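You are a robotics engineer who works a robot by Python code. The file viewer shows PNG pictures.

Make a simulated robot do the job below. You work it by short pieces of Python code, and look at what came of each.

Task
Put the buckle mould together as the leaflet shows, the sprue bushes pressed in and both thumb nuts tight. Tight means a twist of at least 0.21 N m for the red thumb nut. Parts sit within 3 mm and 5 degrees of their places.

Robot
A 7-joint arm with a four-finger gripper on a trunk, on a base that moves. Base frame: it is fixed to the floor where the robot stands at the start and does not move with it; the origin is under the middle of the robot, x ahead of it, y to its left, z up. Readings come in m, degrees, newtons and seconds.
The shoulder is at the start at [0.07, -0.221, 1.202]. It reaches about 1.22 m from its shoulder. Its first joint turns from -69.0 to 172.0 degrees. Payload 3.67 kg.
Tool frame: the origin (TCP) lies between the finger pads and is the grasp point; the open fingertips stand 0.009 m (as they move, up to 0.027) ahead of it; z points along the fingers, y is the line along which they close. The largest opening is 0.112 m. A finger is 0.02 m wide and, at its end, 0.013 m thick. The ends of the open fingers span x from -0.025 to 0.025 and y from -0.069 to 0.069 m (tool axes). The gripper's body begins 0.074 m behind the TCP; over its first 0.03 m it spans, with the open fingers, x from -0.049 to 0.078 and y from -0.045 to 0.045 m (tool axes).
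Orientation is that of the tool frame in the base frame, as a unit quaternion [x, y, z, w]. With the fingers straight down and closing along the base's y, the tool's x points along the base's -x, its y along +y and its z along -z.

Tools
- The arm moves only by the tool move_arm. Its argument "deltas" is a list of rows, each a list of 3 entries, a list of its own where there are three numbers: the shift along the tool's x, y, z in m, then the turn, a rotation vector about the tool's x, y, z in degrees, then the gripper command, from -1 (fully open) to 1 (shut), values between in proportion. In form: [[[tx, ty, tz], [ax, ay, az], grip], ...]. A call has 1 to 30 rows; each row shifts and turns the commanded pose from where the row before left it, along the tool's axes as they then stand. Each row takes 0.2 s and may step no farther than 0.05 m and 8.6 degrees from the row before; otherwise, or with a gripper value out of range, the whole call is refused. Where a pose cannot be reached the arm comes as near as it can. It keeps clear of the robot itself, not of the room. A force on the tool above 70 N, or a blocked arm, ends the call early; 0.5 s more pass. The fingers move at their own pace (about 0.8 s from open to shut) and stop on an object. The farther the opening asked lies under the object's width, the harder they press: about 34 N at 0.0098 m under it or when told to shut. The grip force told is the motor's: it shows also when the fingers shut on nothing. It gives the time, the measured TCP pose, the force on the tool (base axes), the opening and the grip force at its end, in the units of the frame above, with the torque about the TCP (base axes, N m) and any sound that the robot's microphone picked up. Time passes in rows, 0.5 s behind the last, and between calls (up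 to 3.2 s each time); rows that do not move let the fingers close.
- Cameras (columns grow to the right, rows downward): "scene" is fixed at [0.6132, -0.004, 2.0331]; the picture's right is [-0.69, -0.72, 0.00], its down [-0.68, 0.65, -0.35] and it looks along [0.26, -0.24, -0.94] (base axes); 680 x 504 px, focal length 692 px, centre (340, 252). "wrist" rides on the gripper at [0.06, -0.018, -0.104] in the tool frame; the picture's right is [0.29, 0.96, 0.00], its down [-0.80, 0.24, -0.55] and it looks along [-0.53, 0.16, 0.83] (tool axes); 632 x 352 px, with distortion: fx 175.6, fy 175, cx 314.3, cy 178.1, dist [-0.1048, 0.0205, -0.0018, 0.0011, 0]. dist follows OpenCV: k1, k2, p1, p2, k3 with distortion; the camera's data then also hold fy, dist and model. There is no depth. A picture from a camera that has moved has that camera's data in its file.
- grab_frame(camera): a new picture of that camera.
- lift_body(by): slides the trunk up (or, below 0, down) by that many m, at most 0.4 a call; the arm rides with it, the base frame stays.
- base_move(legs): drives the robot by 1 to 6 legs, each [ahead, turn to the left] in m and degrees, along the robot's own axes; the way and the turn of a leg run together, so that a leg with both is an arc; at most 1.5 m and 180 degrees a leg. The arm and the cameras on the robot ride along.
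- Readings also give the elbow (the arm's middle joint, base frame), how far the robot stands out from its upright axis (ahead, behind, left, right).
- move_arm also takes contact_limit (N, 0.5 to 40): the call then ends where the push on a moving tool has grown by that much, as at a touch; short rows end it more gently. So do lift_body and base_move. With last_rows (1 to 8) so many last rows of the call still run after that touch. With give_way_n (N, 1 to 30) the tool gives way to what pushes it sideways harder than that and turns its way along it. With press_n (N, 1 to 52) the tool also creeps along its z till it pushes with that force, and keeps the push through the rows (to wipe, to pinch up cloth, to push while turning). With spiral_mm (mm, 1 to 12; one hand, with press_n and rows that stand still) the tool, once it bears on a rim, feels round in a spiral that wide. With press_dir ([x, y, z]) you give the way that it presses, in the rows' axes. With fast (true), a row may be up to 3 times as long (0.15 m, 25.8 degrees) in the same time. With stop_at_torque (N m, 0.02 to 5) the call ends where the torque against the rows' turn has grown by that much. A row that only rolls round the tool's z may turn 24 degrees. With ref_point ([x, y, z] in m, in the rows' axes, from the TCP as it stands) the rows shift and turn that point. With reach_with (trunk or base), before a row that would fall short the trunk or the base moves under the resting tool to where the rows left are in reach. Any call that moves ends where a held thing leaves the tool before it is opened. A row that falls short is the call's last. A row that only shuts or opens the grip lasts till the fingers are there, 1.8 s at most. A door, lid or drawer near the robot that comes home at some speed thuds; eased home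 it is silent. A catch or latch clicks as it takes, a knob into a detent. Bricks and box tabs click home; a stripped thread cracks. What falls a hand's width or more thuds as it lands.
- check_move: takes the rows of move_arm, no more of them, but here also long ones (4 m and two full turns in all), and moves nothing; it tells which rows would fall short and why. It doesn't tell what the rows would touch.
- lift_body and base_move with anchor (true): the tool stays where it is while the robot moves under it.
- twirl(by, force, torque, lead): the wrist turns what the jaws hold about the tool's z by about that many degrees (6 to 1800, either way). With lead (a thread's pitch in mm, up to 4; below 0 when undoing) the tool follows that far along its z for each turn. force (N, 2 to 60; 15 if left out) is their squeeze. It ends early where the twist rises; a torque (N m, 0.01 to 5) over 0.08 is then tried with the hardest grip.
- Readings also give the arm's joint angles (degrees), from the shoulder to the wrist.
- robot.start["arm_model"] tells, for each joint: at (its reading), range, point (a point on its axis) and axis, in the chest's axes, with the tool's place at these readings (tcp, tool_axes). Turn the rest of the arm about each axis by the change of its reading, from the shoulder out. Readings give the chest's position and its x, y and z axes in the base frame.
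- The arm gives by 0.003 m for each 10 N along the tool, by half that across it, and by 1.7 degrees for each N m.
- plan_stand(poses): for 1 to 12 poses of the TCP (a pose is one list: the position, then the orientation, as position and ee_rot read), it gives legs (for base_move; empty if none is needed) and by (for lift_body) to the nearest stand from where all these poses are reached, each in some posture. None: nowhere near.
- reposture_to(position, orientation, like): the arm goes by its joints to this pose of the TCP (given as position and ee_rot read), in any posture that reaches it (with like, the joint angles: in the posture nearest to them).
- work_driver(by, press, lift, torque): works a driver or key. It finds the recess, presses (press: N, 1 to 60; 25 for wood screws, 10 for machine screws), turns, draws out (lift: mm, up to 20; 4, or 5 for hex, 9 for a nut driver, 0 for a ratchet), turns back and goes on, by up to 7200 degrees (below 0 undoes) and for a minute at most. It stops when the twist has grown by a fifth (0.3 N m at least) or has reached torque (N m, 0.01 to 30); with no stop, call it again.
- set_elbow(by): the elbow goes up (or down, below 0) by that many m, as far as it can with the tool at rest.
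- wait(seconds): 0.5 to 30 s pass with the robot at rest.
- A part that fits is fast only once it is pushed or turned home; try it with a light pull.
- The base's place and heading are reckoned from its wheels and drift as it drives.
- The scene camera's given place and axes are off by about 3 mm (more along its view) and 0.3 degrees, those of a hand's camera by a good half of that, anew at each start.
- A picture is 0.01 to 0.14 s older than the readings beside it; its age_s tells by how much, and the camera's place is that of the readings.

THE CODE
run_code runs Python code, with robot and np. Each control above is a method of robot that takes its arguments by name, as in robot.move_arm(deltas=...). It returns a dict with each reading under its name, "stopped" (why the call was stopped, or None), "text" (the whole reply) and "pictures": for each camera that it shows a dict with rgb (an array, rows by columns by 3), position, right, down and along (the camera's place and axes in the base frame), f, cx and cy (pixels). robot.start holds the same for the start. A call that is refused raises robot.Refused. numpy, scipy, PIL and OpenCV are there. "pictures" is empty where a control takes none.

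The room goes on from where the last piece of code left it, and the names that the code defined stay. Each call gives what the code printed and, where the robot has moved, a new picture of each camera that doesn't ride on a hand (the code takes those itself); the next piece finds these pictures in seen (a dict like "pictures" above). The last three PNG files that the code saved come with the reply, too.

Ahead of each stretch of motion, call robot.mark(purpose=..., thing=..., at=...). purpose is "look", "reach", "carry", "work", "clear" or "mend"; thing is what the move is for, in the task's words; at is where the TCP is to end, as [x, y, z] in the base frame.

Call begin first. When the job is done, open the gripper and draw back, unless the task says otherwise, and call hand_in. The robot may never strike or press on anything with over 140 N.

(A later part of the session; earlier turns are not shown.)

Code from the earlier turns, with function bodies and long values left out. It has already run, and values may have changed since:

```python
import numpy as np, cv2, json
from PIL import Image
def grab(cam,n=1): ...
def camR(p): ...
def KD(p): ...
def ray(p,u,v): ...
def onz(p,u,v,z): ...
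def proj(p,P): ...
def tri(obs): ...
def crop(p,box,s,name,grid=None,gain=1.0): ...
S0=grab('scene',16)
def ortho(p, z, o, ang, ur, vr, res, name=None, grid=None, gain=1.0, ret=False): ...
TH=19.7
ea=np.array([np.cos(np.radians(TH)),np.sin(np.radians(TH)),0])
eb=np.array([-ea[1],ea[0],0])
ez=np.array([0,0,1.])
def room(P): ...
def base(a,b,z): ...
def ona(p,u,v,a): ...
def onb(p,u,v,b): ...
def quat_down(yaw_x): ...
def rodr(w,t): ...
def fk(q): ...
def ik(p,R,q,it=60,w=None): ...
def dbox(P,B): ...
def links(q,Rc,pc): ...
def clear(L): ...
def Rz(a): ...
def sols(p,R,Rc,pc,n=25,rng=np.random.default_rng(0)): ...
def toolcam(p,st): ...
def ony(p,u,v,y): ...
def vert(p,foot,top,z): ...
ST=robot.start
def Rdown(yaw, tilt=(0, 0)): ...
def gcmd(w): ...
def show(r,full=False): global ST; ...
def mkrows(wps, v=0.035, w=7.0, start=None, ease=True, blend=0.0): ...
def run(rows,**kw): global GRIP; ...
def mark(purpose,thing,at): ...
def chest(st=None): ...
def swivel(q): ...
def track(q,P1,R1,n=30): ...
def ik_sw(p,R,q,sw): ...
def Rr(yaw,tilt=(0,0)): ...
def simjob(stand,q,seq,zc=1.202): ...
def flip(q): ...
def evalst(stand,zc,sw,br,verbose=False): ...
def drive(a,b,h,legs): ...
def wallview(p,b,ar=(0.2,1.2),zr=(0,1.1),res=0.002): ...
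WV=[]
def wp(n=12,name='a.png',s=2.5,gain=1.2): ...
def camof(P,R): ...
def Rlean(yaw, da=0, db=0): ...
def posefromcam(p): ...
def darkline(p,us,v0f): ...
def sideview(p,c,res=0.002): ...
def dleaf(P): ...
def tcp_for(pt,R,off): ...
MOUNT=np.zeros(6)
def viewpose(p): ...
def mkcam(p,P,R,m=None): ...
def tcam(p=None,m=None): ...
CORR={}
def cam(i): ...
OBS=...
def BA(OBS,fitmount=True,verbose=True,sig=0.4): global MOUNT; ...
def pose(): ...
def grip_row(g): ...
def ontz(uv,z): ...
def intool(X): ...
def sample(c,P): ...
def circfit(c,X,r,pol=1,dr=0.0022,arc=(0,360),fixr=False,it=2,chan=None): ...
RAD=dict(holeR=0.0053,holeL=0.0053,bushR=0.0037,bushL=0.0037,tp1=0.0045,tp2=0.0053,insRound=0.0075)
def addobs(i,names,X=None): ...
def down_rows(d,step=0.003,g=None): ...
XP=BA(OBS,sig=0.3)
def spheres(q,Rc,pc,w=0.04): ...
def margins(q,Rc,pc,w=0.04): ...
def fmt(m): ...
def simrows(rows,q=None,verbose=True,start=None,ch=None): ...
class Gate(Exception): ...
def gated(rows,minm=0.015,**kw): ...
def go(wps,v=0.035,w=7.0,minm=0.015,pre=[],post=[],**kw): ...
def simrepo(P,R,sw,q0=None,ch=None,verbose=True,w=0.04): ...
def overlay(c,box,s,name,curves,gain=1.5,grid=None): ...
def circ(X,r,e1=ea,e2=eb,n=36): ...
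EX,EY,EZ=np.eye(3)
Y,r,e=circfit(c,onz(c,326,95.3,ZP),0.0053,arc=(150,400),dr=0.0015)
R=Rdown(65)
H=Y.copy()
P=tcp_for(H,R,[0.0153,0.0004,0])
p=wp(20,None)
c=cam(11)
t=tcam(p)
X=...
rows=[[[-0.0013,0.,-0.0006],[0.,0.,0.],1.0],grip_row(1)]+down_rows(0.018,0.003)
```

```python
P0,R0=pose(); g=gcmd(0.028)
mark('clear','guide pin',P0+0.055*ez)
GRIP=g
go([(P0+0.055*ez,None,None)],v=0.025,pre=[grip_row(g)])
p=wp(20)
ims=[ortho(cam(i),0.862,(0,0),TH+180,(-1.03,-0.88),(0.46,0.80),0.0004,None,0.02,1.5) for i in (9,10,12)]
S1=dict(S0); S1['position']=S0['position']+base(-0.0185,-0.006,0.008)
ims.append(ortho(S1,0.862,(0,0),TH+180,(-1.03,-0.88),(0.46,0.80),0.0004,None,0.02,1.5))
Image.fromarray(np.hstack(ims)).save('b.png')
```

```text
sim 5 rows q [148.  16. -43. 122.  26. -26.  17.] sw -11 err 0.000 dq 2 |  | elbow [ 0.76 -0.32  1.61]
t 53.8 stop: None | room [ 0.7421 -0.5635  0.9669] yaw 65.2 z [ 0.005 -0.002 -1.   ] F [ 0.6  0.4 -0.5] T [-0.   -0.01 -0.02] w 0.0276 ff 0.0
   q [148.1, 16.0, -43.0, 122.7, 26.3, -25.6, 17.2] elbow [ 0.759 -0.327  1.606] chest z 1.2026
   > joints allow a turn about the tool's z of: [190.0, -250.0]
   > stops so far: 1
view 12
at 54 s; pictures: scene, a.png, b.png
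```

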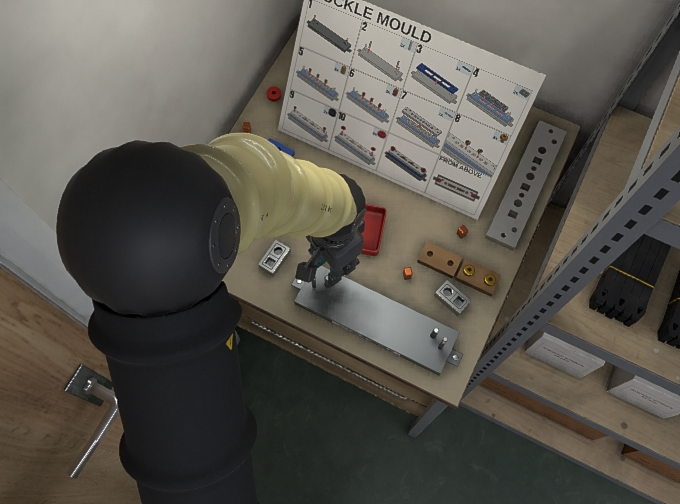

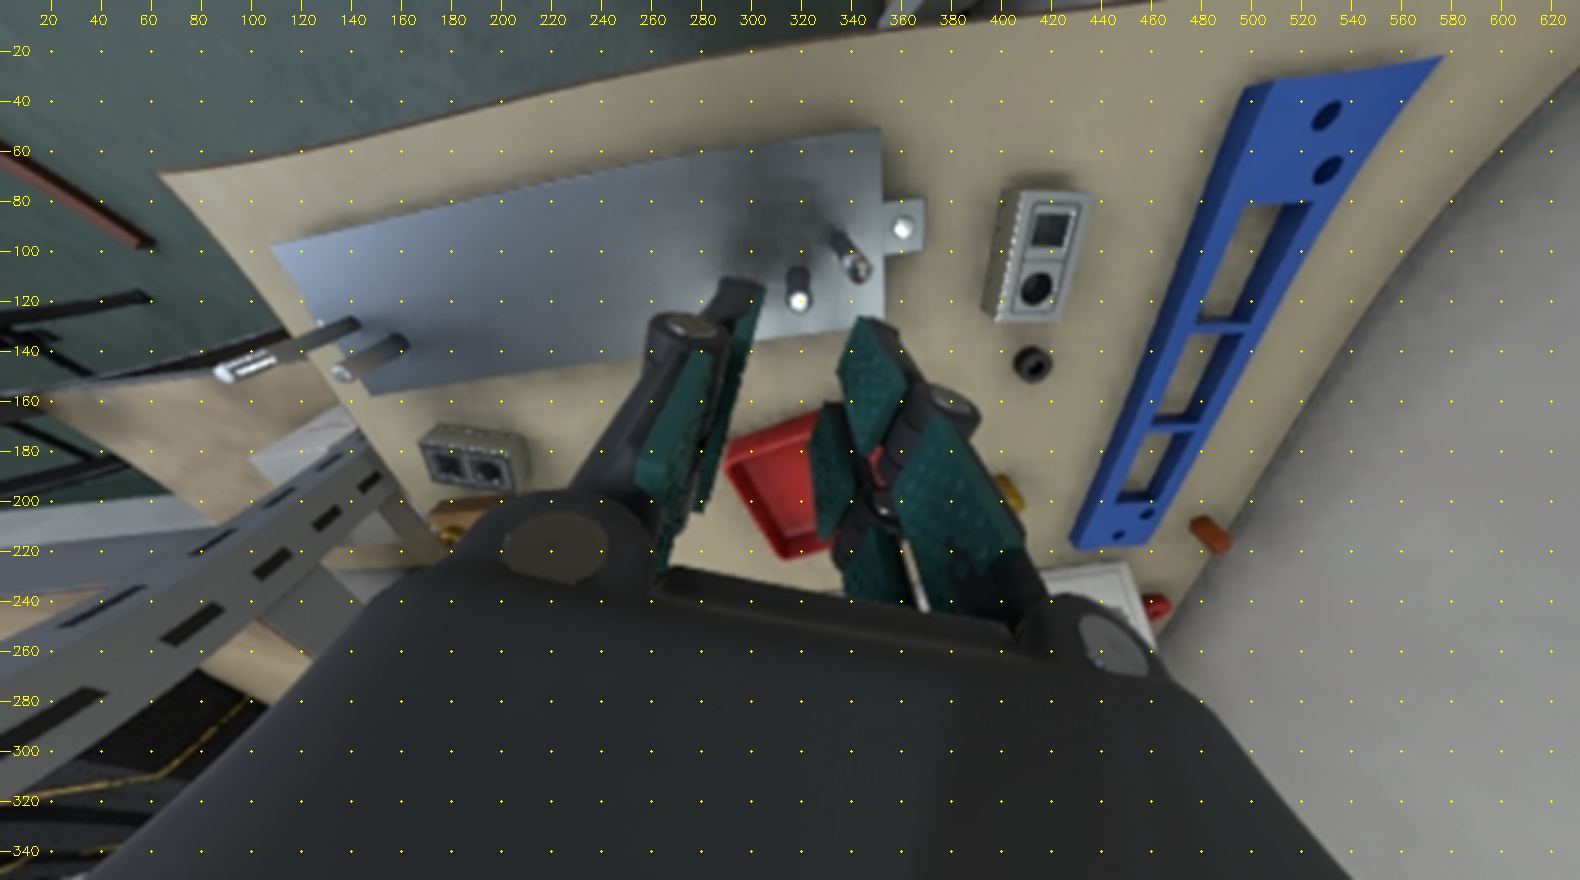

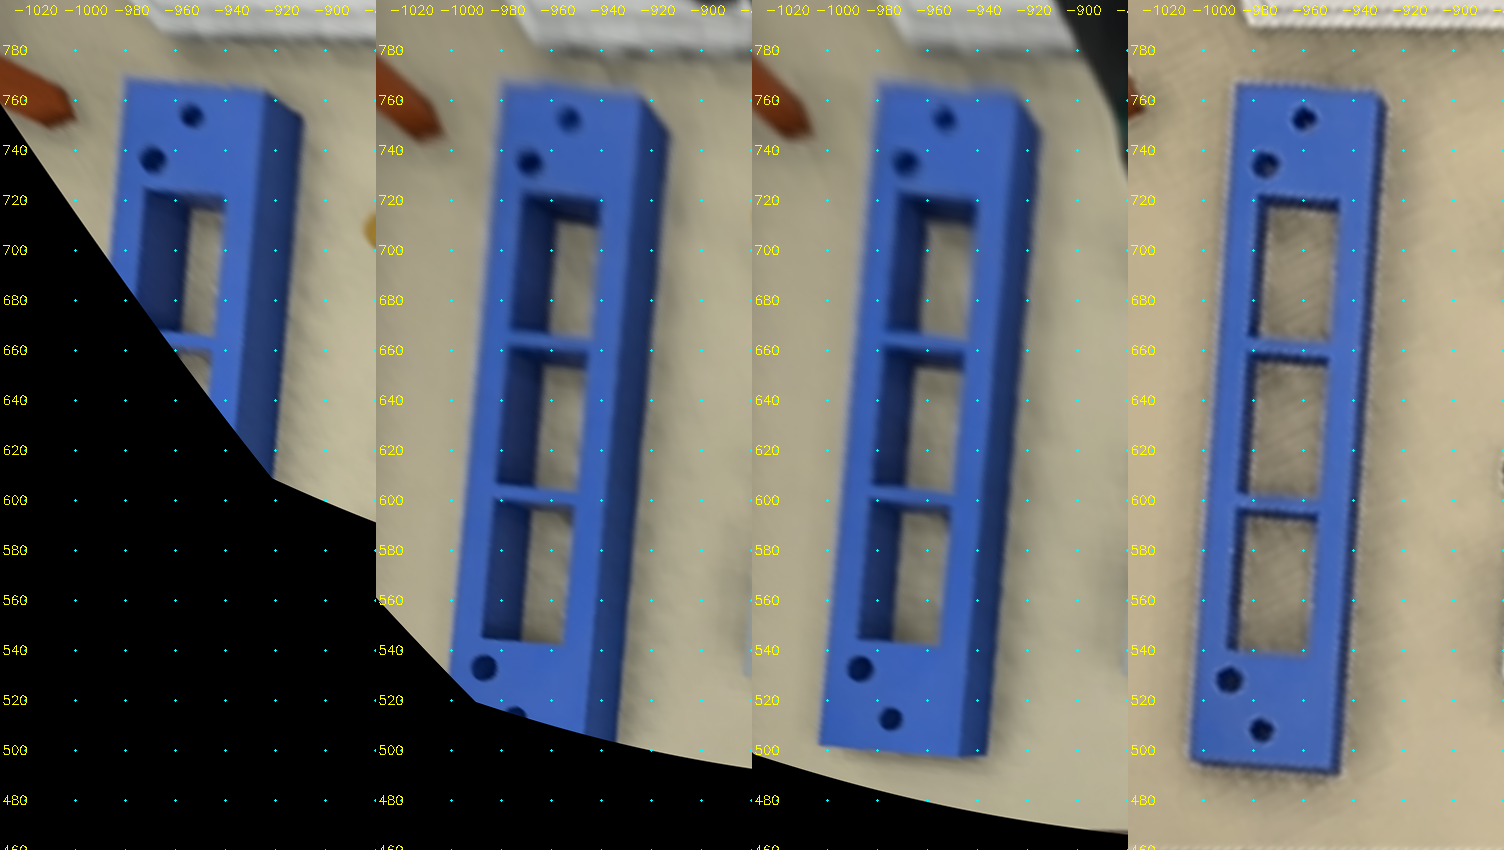

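```python
XP.update(fsN=base(0.9755,-0.5125,0.862),fsF=base(0.9535,-0.753,0.862),fpN=base(0.9875,-0.5325,0.862),fpF=base(0.9692,-0.7352,0.862),ins2=onz(cam(12),413.7,114.7,0.870))
RAD.update(fsN=0.0045,fsF=0.0045,fpN=0.0052,fpF=0.0052,ins2=0.0075)
addobs(9,['fsF','fpF','insRound','bushR','bushL']); addobs(10,['fsF','fpF','fpN','ins2','insRound']); addobs(12,['fsF','fpF','fpN','fsN','ins2','insRound']); addobs(11,['ins2','fpF','insRound'])
def tile(items,s=10,h=16,name='b.png',gain=1.3,cols=5):
    ims=[]
    for i,X in items:
        c=cam(i); u,v=proj(c,X)[0]; x0,y0=int(round(u))-h,int(round(v))-h
        im=np.pad(c['flt'],((60,60),(60,60),(0,0)))[y0+60:y0+60+2*h,x0+60:x0+60+2*h]
        a=np.ascontiguousarray(cv2.resize(np.clip(im*gain,0,255).astype(np.uint8),None,fx=s,fy=s,interpolation=cv2.INTER_CUBIC))
        for x in range(x0,x0+2*h):
            for y in range(y0,y0+2*h):
                if x%5==0 and y%5==0: cv2.circle(a,(int((x-x0+.5)*s),int((y-y0+.5)*s)),1,(255,255,0),-1)
            if x%5==0: cv2.putText(a,str(x),(int((x-x0+.5)*s)-12,12),0,.4,(255,255,0),1)
        for y in range(y0,y0+2*h):
            if y%5==0: cv2.putText(a,str(y),(0,int((y-y0+.5)*s)+4),0,.4,(255,255,0),1)
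        cv2.drawMarker(a,(int((u-x0+.5)*s),int((v-y0+.5)*s)),(255,0,0),0,10,1); cv2.putText(a,'v%d'%i,(2*h*s-45,2*h*s-8),0,.6,(0,255,0),2); ims.append(a)
    while len(ims)%cols: ims.append(np.zeros_like(ims[0]))
    Image.fromarray(np.vstack([np.hstack(ims[k:k+cols]) for k in range(0,len(ims),cols)])).save(name)
SR=base(0.527,-0.5335,0.929); SL=base(0.7694,-0.5376,0.929)
tile([(i,SR) for i in (0,1,5,6,9,10,12)]+[(i,SL) for i in (10,11,12)]+[(i,base(0.5453,-0.5472,0.904)) for i in (9,10,12)]+[(12,base(0.7495,-0.55,0.904))])
for yg,yp,sw in ((84.8,-0.9,None),(264.8,179.1,None)):
    Rg=Rdown(yg); Pg=base(0.9665,-0.633,0.92)
    q,_,_=simrows(mkrows([(Pg,Rg,-0.4)],w=8) if yg<180 else mkrows([(base(0.85,-0.6,0.97),Rdown(165),-0.4),(Pg,Rg,-0.4)],w=8))
    simrows(mkrows([(base(0.6474,-0.5354,0.97),Rdown(yp),0)],start=(Pg,Rg)),q,start=(Pg,Rg))
```

```text
9 fsF r 4.25 e 0.09 d [-0.1 -0.7] [550.4 151.3]
9 fpF r 4.95 e 0.13 d [-0.3 -0.8] [573.4 136.3]
9 insRound r 7.38 e 0.14 d [ 0.2 -0.1] [235.  137.3]
9 bushR r 3.02 e 0.11 d [-0.6  0. ] [214.8 185.1]
9 bushL r 3.04 e 0.13 d [ 0.1 -0.2] [241.  179.4]
10 fsF r 4.19 e 0.26 d [-0.6  0.9] [464.8 214.1]
10 fpF r 4.54 e 0.14 d [-0.6  0.5] [478.  204.8]
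10 fpN r 5.15 e 0.14 d [-0.6 -0.5] [596.8  31.6]
10 ins2 r 7.50 e 0.17 d [ 0.9 -0.8] [436.4 100.9]
10 insRound r 7.19 e 0.30 d [1.4 0.7] [186.6 187.5]
12 fsF r 3.74 e 0.18 d [-0.6  0.6] [446.9 213.7]
12 fpF r 4.78 e 0.15 d [-0.4  0.4] [458.5 205.2]
12 fpN r 5.06 e 0.13 d [-0.6 -0.1] [530.4  67.8]
12 fsN r 4.45 e 0.13 d [-0.9  0. ] [530.  46.]
12 ins2 r 7.41 e 0.13 d [ 0.5 -0.5] [414.1 115.1]
12 insRound r 7.13 e 0.38 d [1.4 1. ] [195.6 188.1]
11 ins2 r 7.49 e 0.14 d [ 1.3 -1.1] [434.7 127.6]
11 fpF r 4.75 e 0.23 d [-0.2 -0.4] [475.  223.8]
11 insRound r 7.25 e 0.19 d [1.2 1.3] [179.2 207.2]
sim 8 rows q [132.  12. -28.  99.  24. -35.  19.] sw -13 err 0.000 dq 4 | wallL 45 door -5 | elbow [ 0.88 -0.34  1.51]
sim 14 rows q [145.  13. -56. 129.  49. -29.  52.] sw -22 err 0.000 dq 3 | door -2 | elbow [ 0.79 -0.32  1.6 ]
sim 26 rows q [ 141.   43.   -1.   99.  -48.  -43. -106.] sw 31 err 0.000 dq 6 | wallL 45 | elbow [ 0.65 -0.48  1.47]
sim 14 rows q [169.  31. -48. 129. -29. -23. -56.] sw 11 err 0.000 dq 6 |  | elbow [ 0.54 -0.35  1.62]
at 54 s; pictures: b.png
```

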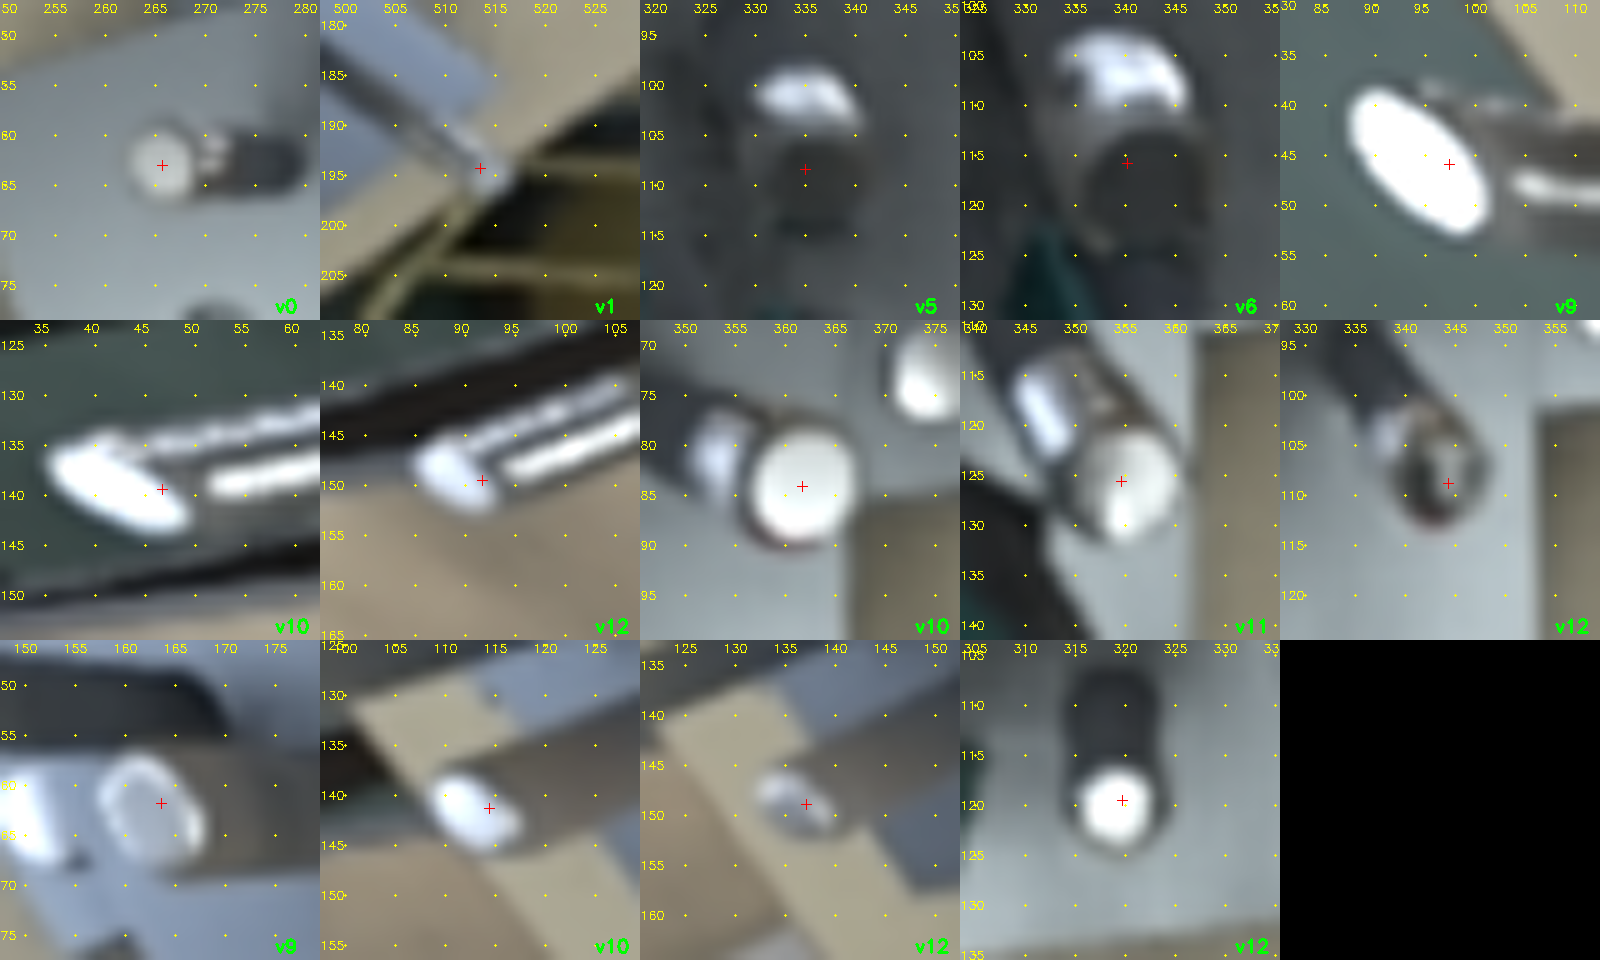

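```python
OBS['studR']=[(0,265.7,63),(1,514.3,195.2),(5,335.7,110.2),(6,342.2,118.6),(9,94.7,45.8),(10,42.8,139.6),(12,89.7,149.5)]
OBS['studL']=[(10,361.9,84.2),(11,355.3,126.2),(12,343.3,109)]
OBS['pinTopR']=[(9,162.6,62.4),(10,112.8,141.7),(12,135.9,149)]
fsN=OBS.pop('fsN')
XP.update(BA(OBS,sig=0.3))
print('fsN',room(onz(cam(12),*fsN[0][1:],XP['fpN'][2])),'pinTopL',room(onz(cam(12),319,120,XP['pinTopR'][2])))
Rg=Rdown(84.8); Pg=base(0.9665,-0.665,0.96)
for sw in (10,20):
    q,_,_=simrepo(Pg,Rg,sw,w=0.08)
    simrows(mkrows([(base(0.9665,-0.633,0.87),None,-0.4),(base(0.92,-0.62,0.96),None,0),(base(0.6474,-0.5354,0.97),Rdown(-0.9),0)],start=(Pg,Rg)),q,start=(Pg,Rg))
```

```text
mount mm [-3.6273  0.8028  2.235 ] deg [ 0.0228 -0.2197  0.0263] tips [0.0268 0.0088] cost 22.570249098023954
pad res [[0.4, -1.1], [-0.4, 0.5], [-0.1, -0.6], [-0.8, 0.7], [0.6, -0.1], [0.1, 0.1], [-0.6, 0.7], [0.5, 0.6], [0.3, -0.2], [-0.2, -0.2], [-0.4, 0.4], [-0.5, -0.1], [-0.2, 0.2]]
holeR [ 0.5454 -0.5471  0.8681] [[-0.0, 0.0], [0.3, -0.2], [0.0, 0.1]]
holeL [ 0.7496 -0.5505  0.8664] [[0.3, -0.1], [0.1, -0.0], [0.1, 0.2]]
bushR [ 0.4952 -0.6822  0.8747] [[0.0, -0.1], [0.2, 0.2], [-0.1, -0.0], [0.3, 0.0]]
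bushL [ 0.5352 -0.6831  0.8743] [[0.1, -0.0], [-0.2, 0.1], [0.0, -0.0], [-0.0, -0.1], [-0.0, 0.0], [0.0, 0.0]]
tp1 [ 0.5044 -0.7756  0.8639] [[-0.0, -0.1], [-0.0, 0.1], [-0.1, 0.0], [0.0, 0.0], [-0.1, -0.2]]
tp2 [ 0.4902 -0.794   0.8642] [[0.1, -0.1], [0.1, -0.0], [-0.1, -0.0], [0.0, 0.0], [0.2, 0.0]]
pinR [ 0.5703 -0.6837  0.9015] [[-0.1, -0.0], [0.2, 0.1], [0.0, -0.3], [0.4, 0.2]]
insRound [ 0.5535 -0.63    0.8697] [[-0.1, -0.1], [0.0, 0.1], [-0.1, 0.2], [0.0, -0.1], [-0.3, -0.1], [0.1, 0.0], [-0.2, 0.0], [-0.3, -0.0], [0.1, 0.1]]
fsF [ 0.9532 -0.7526  0.8622] [[-0.0, -0.1], [0.0, 0.1], [0.0, -0.0]]
fpF [ 0.9689 -0.7351  0.8622] [[0.0, 0.0], [0.0, 0.0], [-0.1, 0.0], [0.1, -0.1]]
fpN [ 0.9888 -0.5331  0.8606] [[-0.0, -0.0], [0.0, 0.0]]
ins2 [ 0.8566 -0.5679  0.871 ] [[0.0, -0.0], [-0.0, 0.1], [0.0, -0.1]]
studR [ 0.5275 -0.5331  0.931 ] [[-0.1, 0.4], [-0.1, -0.0], [0.0, -0.1], [-0.1, -0.1], [-0.0, -0.1], [-0.0, -0.0], [-0.0, 0.1]]
studL [ 0.769  -0.5374  0.9311] [[-0.0, -0.0], [-0.1, 0.1], [0.4, -0.1]]
pinTopR [ 0.5455 -0.547   0.9058] [[-0.2, -0.0], [0.1, -0.0], [0.1, 0.1]]
{0: [0.2, 0.4, -0.3], 1: [0.1, -0.0, -0.1], 3: [0.3, 0.4, 0.2], 4: [-0.8, -0.3, -0.2], 5: [-0.4, -0.1, 0.0], 6: [-0.3, -0.3, -0.1], 7: [0.3, 0.1, 0.0], 9: [0.1, 0.6, 0.1], 10: [-0.0, -0.1, 0.1], 11: [-0.2, -0.3, -0.0], 12: [0.4, -0.1, 0.2]}
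fsN [ 0.9764 -0.5128  0.8606] pinTopL [ 0.7492 -0.5502  0.9058]
repo q [140.  28. -15.  95. -16. -40.  48.] sw 10 err 0.000 | wallL 44
[[0.767, -0.573, 0.962, 0.967], [0.815, -0.591, 0.954, 2.461], [0.86, -0.61, 0.95, 3.034], [0.905, -0.63, 0.95, 2.593], [0.947, -0.653, 0.955, 1.116]]
sim 19 rows q [158.  23. -51. 129.  11. -21.  87.] sw -4 err 0.000 dq 4 | wallL 45 | elbow [ 0.65 -0.33  1.63]
repo q [142.  35.  -9.  95. -30. -43.  59.] sw 20 err 0.000 | wallL 44
[[0.769, -0.568, 0.959, 1.862], [0.818, -0.581, 0.947, 4.641], [0.865, -0.597, 0.941, 5.645], [0.908, -0.619, 0.943, 4.757], [0.948, -0.648, 0.952, 2.015]]
sim 19 rows q [162.  26. -50. 129.  -6. -20. 103.] sw 2 err 0.000 dq 5 | wallL 45 | elbow [ 0.61 -0.34  1.63]
at 54 s; pictures: none, as the robot has not moved
```

```python
def repo(P,R,sw,minm=0.015,w=0.04):
    qf,m,e=simrepo(P,R,sw,w=w)
    if m<minm or e>0.002: raise Gate('clearance %.3f err %.3f'%(m,e))
    r=show(robot.reposture_to(position=[float(x) for x in P],orientation=[float(x) for x in R.as_quat()],like=[float(x) for x in qf]))
    print('   swivel %.0f'%swivel(np.array(ST['joint angles'])))
    if r['stopped']: raise Gate(r['stopped'])
    return r
mark('reach','blue frame',base(0.965,-0.633,0.875))
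repo(base(0.968,-0.605,0.995),Rdown(84.6),12)
p=wp(20)
ortho(cam(13),0.861,(0,0),TH+180,(-1.08,-0.82),(0.46,0.90),0.0004,'b.png',0.02,1.5);
```

```text
repo q [146.  25. -15. 103. -19. -39.  54.] sw 12 err 0.000 | wallL 58
[[0.767, -0.566, 0.965, 1.169], [0.814, -0.572, 0.963, 2.925], [0.859, -0.579, 0.965, 3.583], [0.903, -0.587, 0.973, 3.055], [0.947, -0.598, 0.986, 1.315]]
t 55.7 stop: None | room [ 0.9686 -0.6057  0.9954] yaw 84.5 z [ 0.  0. -1.] F [-0.5  0.8  0. ] T [-0.02  0.02 -0.02] w 0.0276 ff 0.1
   q [145.9, 23.9, -15.6, 103.2, -16.1, -38.1, 52.1] elbow [ 0.74  -0.373  1.574] chest z 1.2028
   > stops so far: 1
   swivel 10
view 13
at 56 s; pictures: scene, a.png, b.png
```

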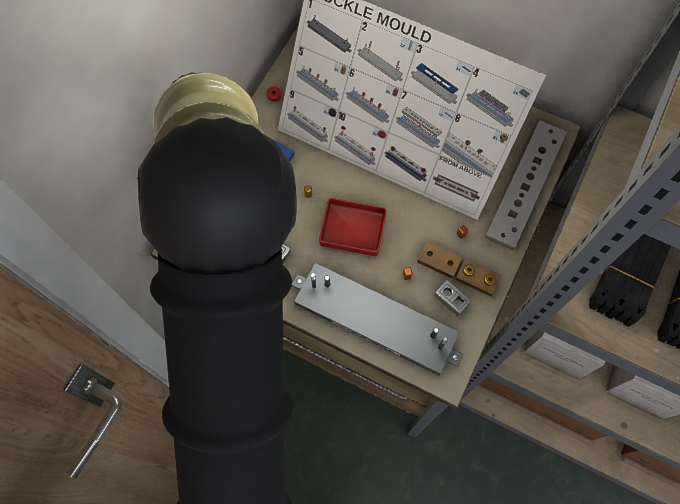

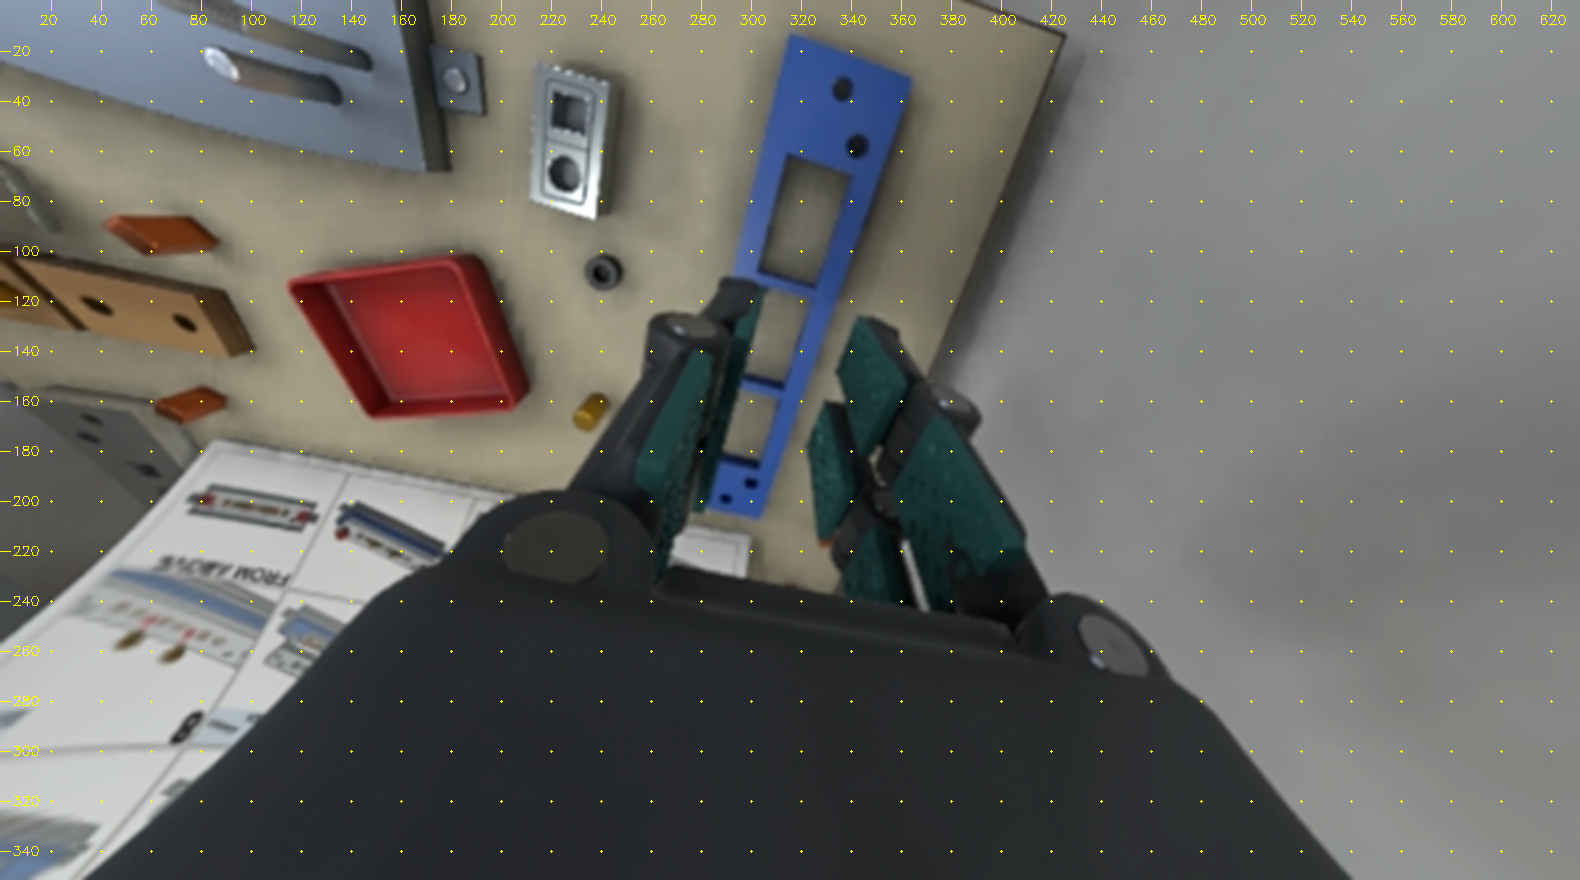

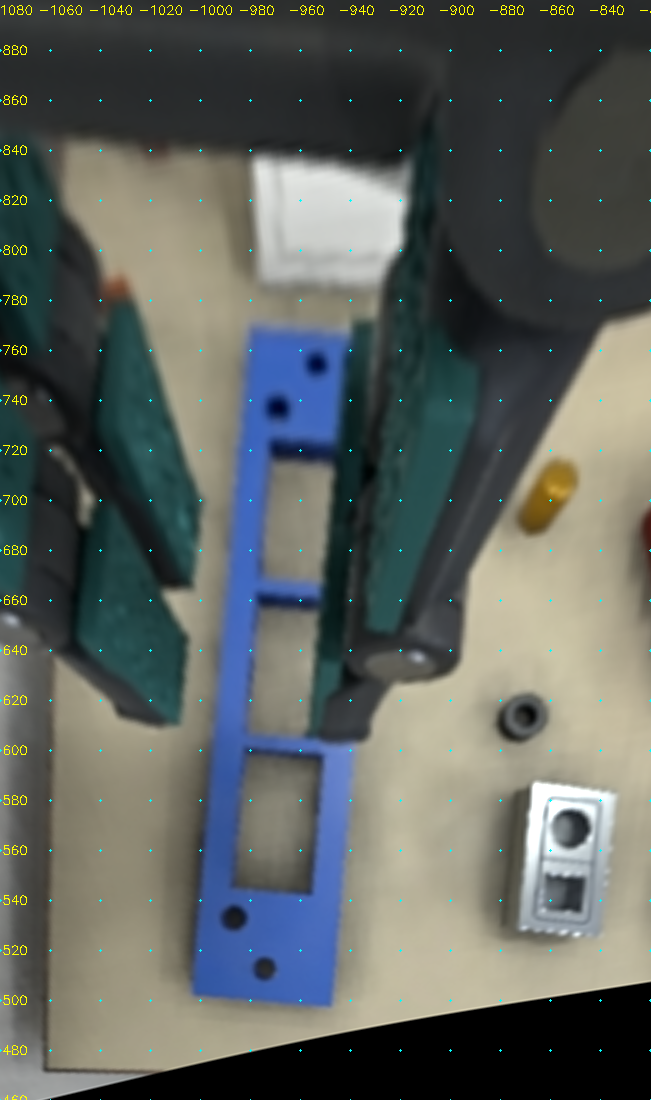

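```python
OBS['fsN']=fsN; XP['fsN']=base(0.9764,-0.5128,0.8608)
addobs(13,['fsF','fpF','fpN','fsN','ins2'])
XP.update(BA(OBS,sig=0.3,verbose=False)); print(MOUNT[:3]*1e3,CORR[13][:3]*1e3)
for n in('fsF','fpF','fpN','fsN','ins2'): print(n,room(XP[n]))
def edgefit(c,A,B,nrm,dr=0.002,pol=0,n=15,chan=None):
    A=np.array(A);B=np.array(B); ts=np.linspace(0,1,n); rs=np.linspace(-dr,dr,41)
    I=sample(c,(A+ts[:,None]*(B-A))[:,None,:]+rs[None,:,None]*np.array(nrm)); I=I.mean(-1) if chan is None else I@np.array(chan,float)
    G=np.gradient(I,axis=1); G=G*pol if pol else np.abs(G); o=rs[G.argmax(1)]
    k=np.polyfit(ts,o,1); ok=np.abs(o-np.polyval(k,ts))<2.5*max(np.median(np.abs(o-np.polyval(k,ts))),1e-4); k=np.polyfit(ts[ok],o[ok],1)
    return np.polyval(k,[0,0.5,1])
FC=(XP['fsF']+XP['fsN'])/2; FZ=np.mean([XP[n][2] for n in('fsF','fpF','fpN','fsN')]); FC[2]=FZ
d=XP['fsN']-XP['fsF']+XP['fpN']-XP['fpF']; d[2]=0; fx=d/np.linalg.norm(d); fy=np.cross(-ez,fx); FYAW=np.degrees(np.arctan2(fx@eb,fx@ea)); print(room(FC),FYAW,np.linalg.norm(XP['fsN']-XP['fsF']),np.linalg.norm(XP['fpN']-XP['fpF']),(XP['fpN']-FC)@fy,(XP['fpF']-FC)@fy)
c=cam(13); FP=lambda x,y:FC+x*fx+y*fy
for x in (0.135,0.089,0.033,0.027,-0.027,-0.033,-0.089,-0.135): print('x',x,(x+edgefit(c,FP(x,-0.002),FP(x,0.012),fx,0.0025,chan=[0,0,1]))*1e3)
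for y in (-0.028,-0.0155,0.0155,0.028): print('y',y,(y+edgefit(c,FP(0.04,y),FP(0.082,y),fy,0.0025,chan=[-1,0,1]))*1e3)
print('tip at w=.01',ony(tcam(),330.5,122,0.005))
```

```text
13 fsF r 3.73 e 0.10 d [ 0.3 -0.8] [289.8 199. ]
13 fpF r 4.23 e 0.14 d [ 0.1 -0.8] [300.  192.8]
13 fpN r 4.93 e 0.17 d [-2.2  0.2] [342.6  58.1]
13 fsN r 4.48 e 0.10 d [-2.   0.2] [336.6  35.3]
13 ins2 r 7.60 e 0.15 d [-0.1  0. ] [225.5  69.4]
[-3.6756  0.7621  2.3147] [ 0.0044  0.0188 -0.1096]
fsF [ 0.9535 -0.753   0.862 ]
fpF [ 0.9691 -0.7353  0.8621]
fpN [ 0.9864 -0.533   0.8627]
fsN [ 0.9743 -0.5128  0.8626]
ins2 [ 0.8566 -0.5679  0.8711]
[ 0.9639 -0.6329  0.8623] 85.08142056194606 0.24105630949172271 0.20314005332812507 0.01388059490806366 0.013949262348994596
x 0.135 [133.9863 133.9238 133.8613]
x 0.089 [89.8854 89.7417 89.5979]
x 0.033 [33.4   33.525 33.65 ]
x 0.027 [27.6694 28.1156 28.5618]
x -0.027 [-27.4299 -27.5981 -27.7663]
x -0.033 [-34.9712 -34.5731 -34.175 ]
x -0.089 [-89.6042 -89.5417 -89.4792]
x -0.135 [-135.4821 -135.6937 -135.9052]
y -0.028 [-28.0948 -28.0167 -27.9385]
y -0.0155 [-16.0396 -16.0333 -16.0271]
y 0.0155 [15.4918 15.4995 15.5071]
y 0.028 [28.0281 28.15   28.2719]
tip at w=.01 [0.024  0.005  0.0291]
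at 56 s; pictures: none, as the robot has not moved
```

```python
Rg=Rdown(FYAW); Pg=FC.copy(); Pg[2]=0.8762; g=gcmd(0.074)
mark('reach','blue frame',Pg)
go([(Pg+0.05*ez,Rg,g),(Pg+0.015*ez,Rg,g),(Pg,Rg,g)],v=[0.03,0.022,0.012],post=[grip_row(g),grip_row(1)])
p=wp(20); print('frame centre in tool',intool(FC))
```

```text
sim 9 rows q [134.  28. -13.  99. -17. -31.  51.] sw 9 err 0.000 dq 3 | wallL 46 | elbow [ 0.77 -0.43  1.49]
t 58.4 stop: stopped in row 9: the force on the tool passed its limit at 111 N (the readings are from after the stop); the commanded pose is now the measured one | room [ 0.9633 -0.636   0.8887] yaw 85.3 z [ 0.028 -0.003 -1.   ] F [-0.5  1.2  5.9] T [ 0.14 -0.01  0.  ] w 0.0 ff 27.8
   q [135.5, 28.8, -13.7, 99.2, -16.9, -30.2, 49.7] elbow [ 0.763 -0.432  1.498] chest z 1.2033
   > mean force: [0.18, 0.36, 24.57]
   > joints allow a turn about the tool's z of: [180.0, -260.0]
   > stops so far: 2, the hardest at 111 N
   > stopped in row 9: the force on the tool passed its limit at 111 N (the readings are from after the stop); the commanded pose is now the measured one
Traceback (most recent call last):
  File "code45", line 4, in <module>
    go([(Pg+0.05*ez,Rg,g),(Pg+0.015*ez,Rg,g),(Pg,Rg,g)],v=[0.03,0.022,0.012],post=[grip_row(g),grip_row(1)])
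    ~~^^^^^^^^^^^^^^^^^^^^^^^^^^^^^^^^^^^^^^^^^^^^^^^^^^^^^^^^^^^^^^^^^^^^^^^^^^^^^^^^^^^^^^^^^^^^^^^^^^^^^^
  File "code34", line 28, in go
    def go(wps,v=0.035,w=7.0,minm=0.015,pre=[],post=[],**kw): return gated(pre+mkrows(wps,v,w)+post,minm,**kw)
                                                                     ~~~~~^^^^^^^^^^^^^^^^^^^^^^^^^^^^^^^^^^^^
  File "code34", line 26, in gated
    if r['stopped'] and 'contact_limit' not in kw: raise Gate(r['stopped'])
                                                   ^^^^^^^^^^^^^^^^^^^^^^^^
Gate: stopped in row 9: the force on the tool passed its limit at 111 N (the readings are from after the stop); the commanded pose is now the measured one
at 58 s; hardest force stop 111 N; pictures: scene
```

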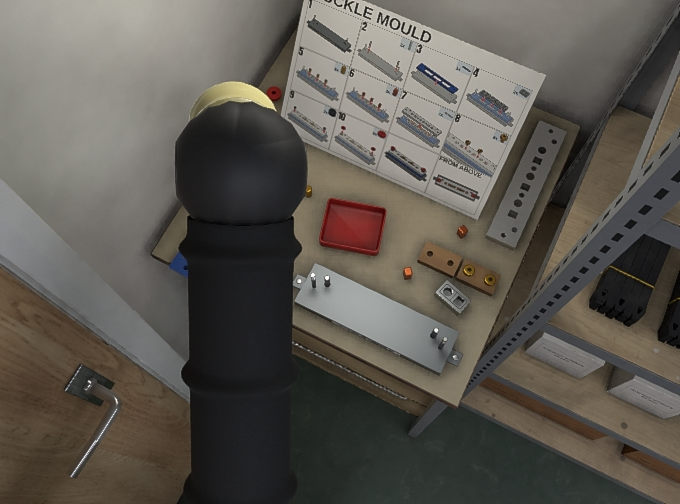

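```python
p=wp(20); print(ST['text'])
crop(seen['scene'],(140,200,280,300),8,'b.png',10,1.3)
```

```text
view 14
time_s: 58.4
position: [1.1213, -0.2741, 0.8887]
ee_rot: [0.609, 0.793, 0.011, 0.009]
force: [-0.9, 0.9, 5.9]
mean force: [0.18, 0.36, 24.57]
ft_torque: [0.13, 0.04, 0.0]
gripper_width: 0.0
finger_force: 27.8
joint angles: [135.5, 28.8, -13.7, 99.2, -16.9, -30.2, 49.7]
elbow: [0.8644, -0.1493, 1.4979]
joints allow a turn about the tool's z of: [180.0, -260.0]
trunk travel left (down, up): [-0.651, 0.189]
robot x, y, heading: [0.5418, 0.3936, -9.8]
stands out: [0.746, 0.28, 0.3, 0.617]
chest position: [0.539, 0.3915, 1.2033]
chest axes: [[0.9855, -0.1696, 0.0004], [0.1696, 0.9855, 0.0003], [-0.0004, -0.0002, 1.0]]
stops so far: 2, the hardest at 111 N
stopped in row 9: the force on the tool passed its limit at 111 N (the readings are from after the stop); the commanded pose is now the measured one
at 58 s; pictures: a.png, b.png
```

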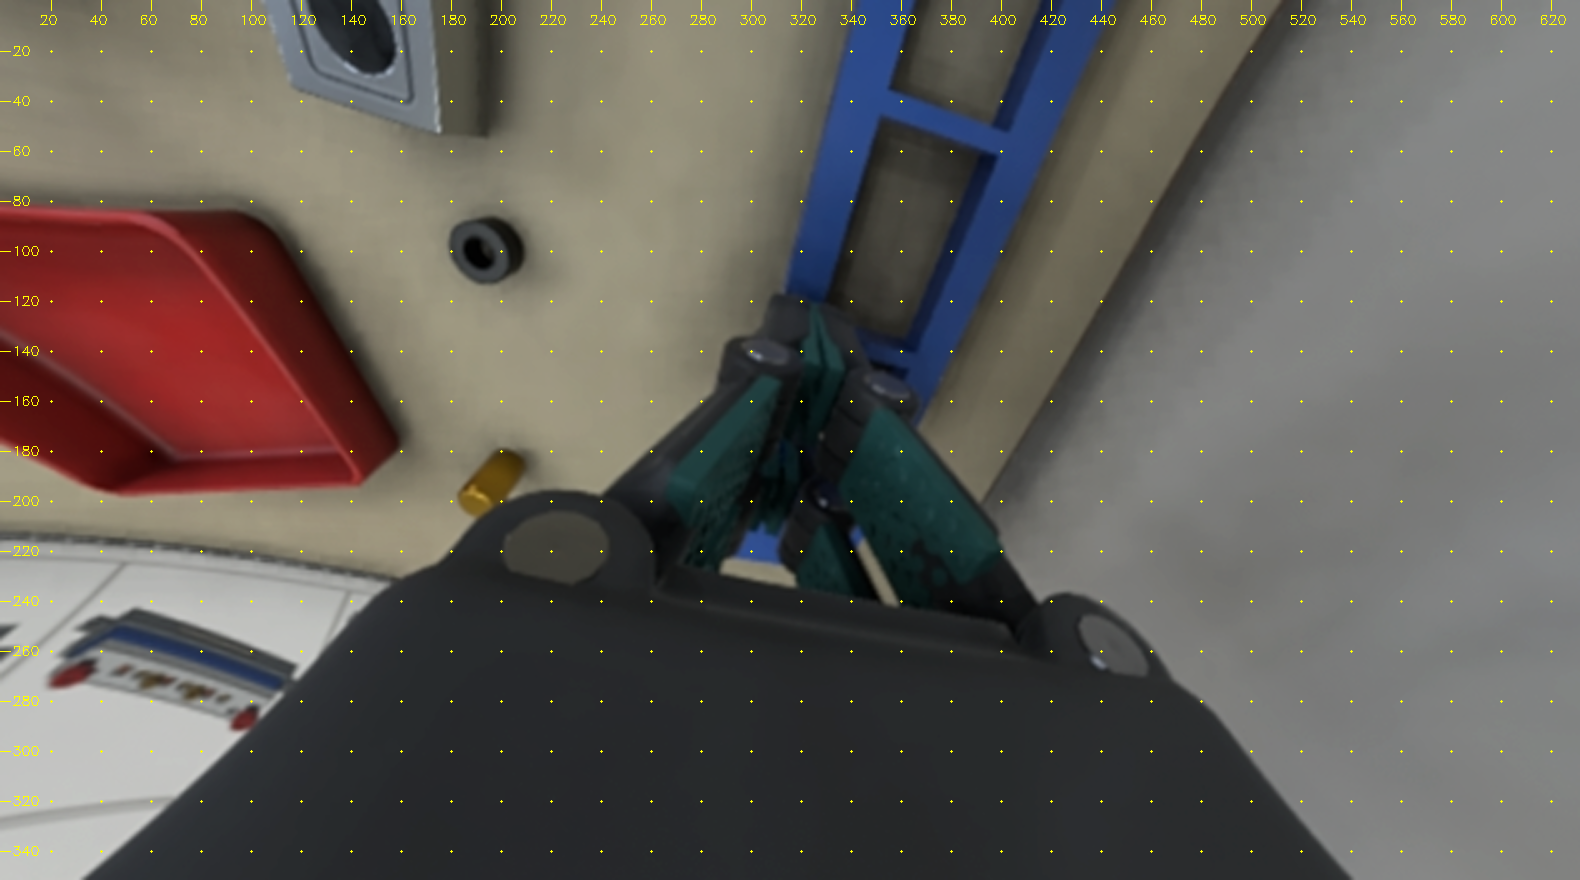

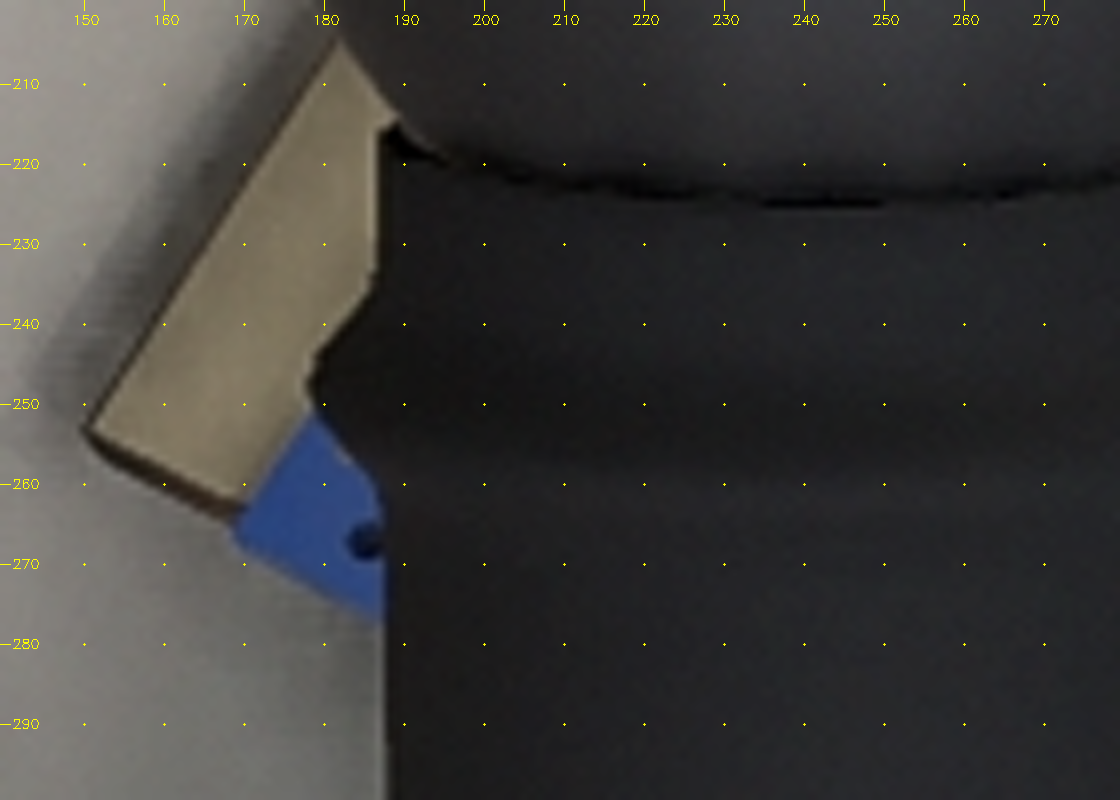

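```python
c=cam(14); print(room(c['position']))
crop(WV[14],(300,20,430,200),7,'a.png',10,1.8)
# table edges seen from two sides
def edge_a(i,z,b0=-0.50,b1=-0.62,a=1.063): return a+edgefit(cam(i),base(a,b0,z),base(a,b1,z),ea,0.012,chan=[1,0,-1])
for z in (0.846,0.850,0.854): print(z,edge_a(12,z),edge_a(13,z),edge_a(14,z,-0.58,-0.66))
def edge_b(i,z,a0,a1,b=-0.466): return b+edgefit(cam(i),base(a0,b,z),base(a1,b,z),eb,0.01,pol=-1)
for z in (0.846,0.850,0.854): print(z,edge_b(0,z,.52,.6),edge_b(5,z,.52,.6),edge_b(10,z,.52,.6),edge_b(12,z,.52,.6),edge_b(3,z,.56,.64))
ortho(c,0.8623,(0,0),TH+180,(-1.08,-0.82),(0.50,0.80),0.0003,'b.png',0.02,1.5);
```

```text
[ 0.948  -0.5769  0.9895]
0.846 [1.0669 1.0691 1.0712] [1.0686 1.0676 1.0666] [1.0681 1.067  1.066 ]
0.85 [1.0661 1.0649 1.0638] [1.0669 1.0659 1.065 ] [1.0647 1.0638 1.0629]
0.854 [1.0602 1.0591 1.058 ] [1.0651 1.064  1.0629] [1.0612 1.0603 1.0594]
0.846 [-0.4591 -0.4597 -0.4604] [-0.4584 -0.4592 -0.4599] [-0.459  -0.4597 -0.4604] [-0.4592 -0.4599 -0.4605] [-0.4575 -0.4585 -0.4595]
0.85 [-0.4596 -0.4602 -0.4608] [-0.4599 -0.4608 -0.4617] [-0.4603 -0.4609 -0.4615] [-0.46   -0.4606 -0.4612] [-0.4612 -0.4624 -0.4635]
0.854 [-0.4601 -0.4606 -0.461 ] [-0.4616 -0.4624 -0.4633] [-0.4615 -0.4622 -0.4628] [-0.4606 -0.4613 -0.4621] [-0.4651 -0.4662 -0.4673]
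at 58 s; pictures: a.png, b.png
```

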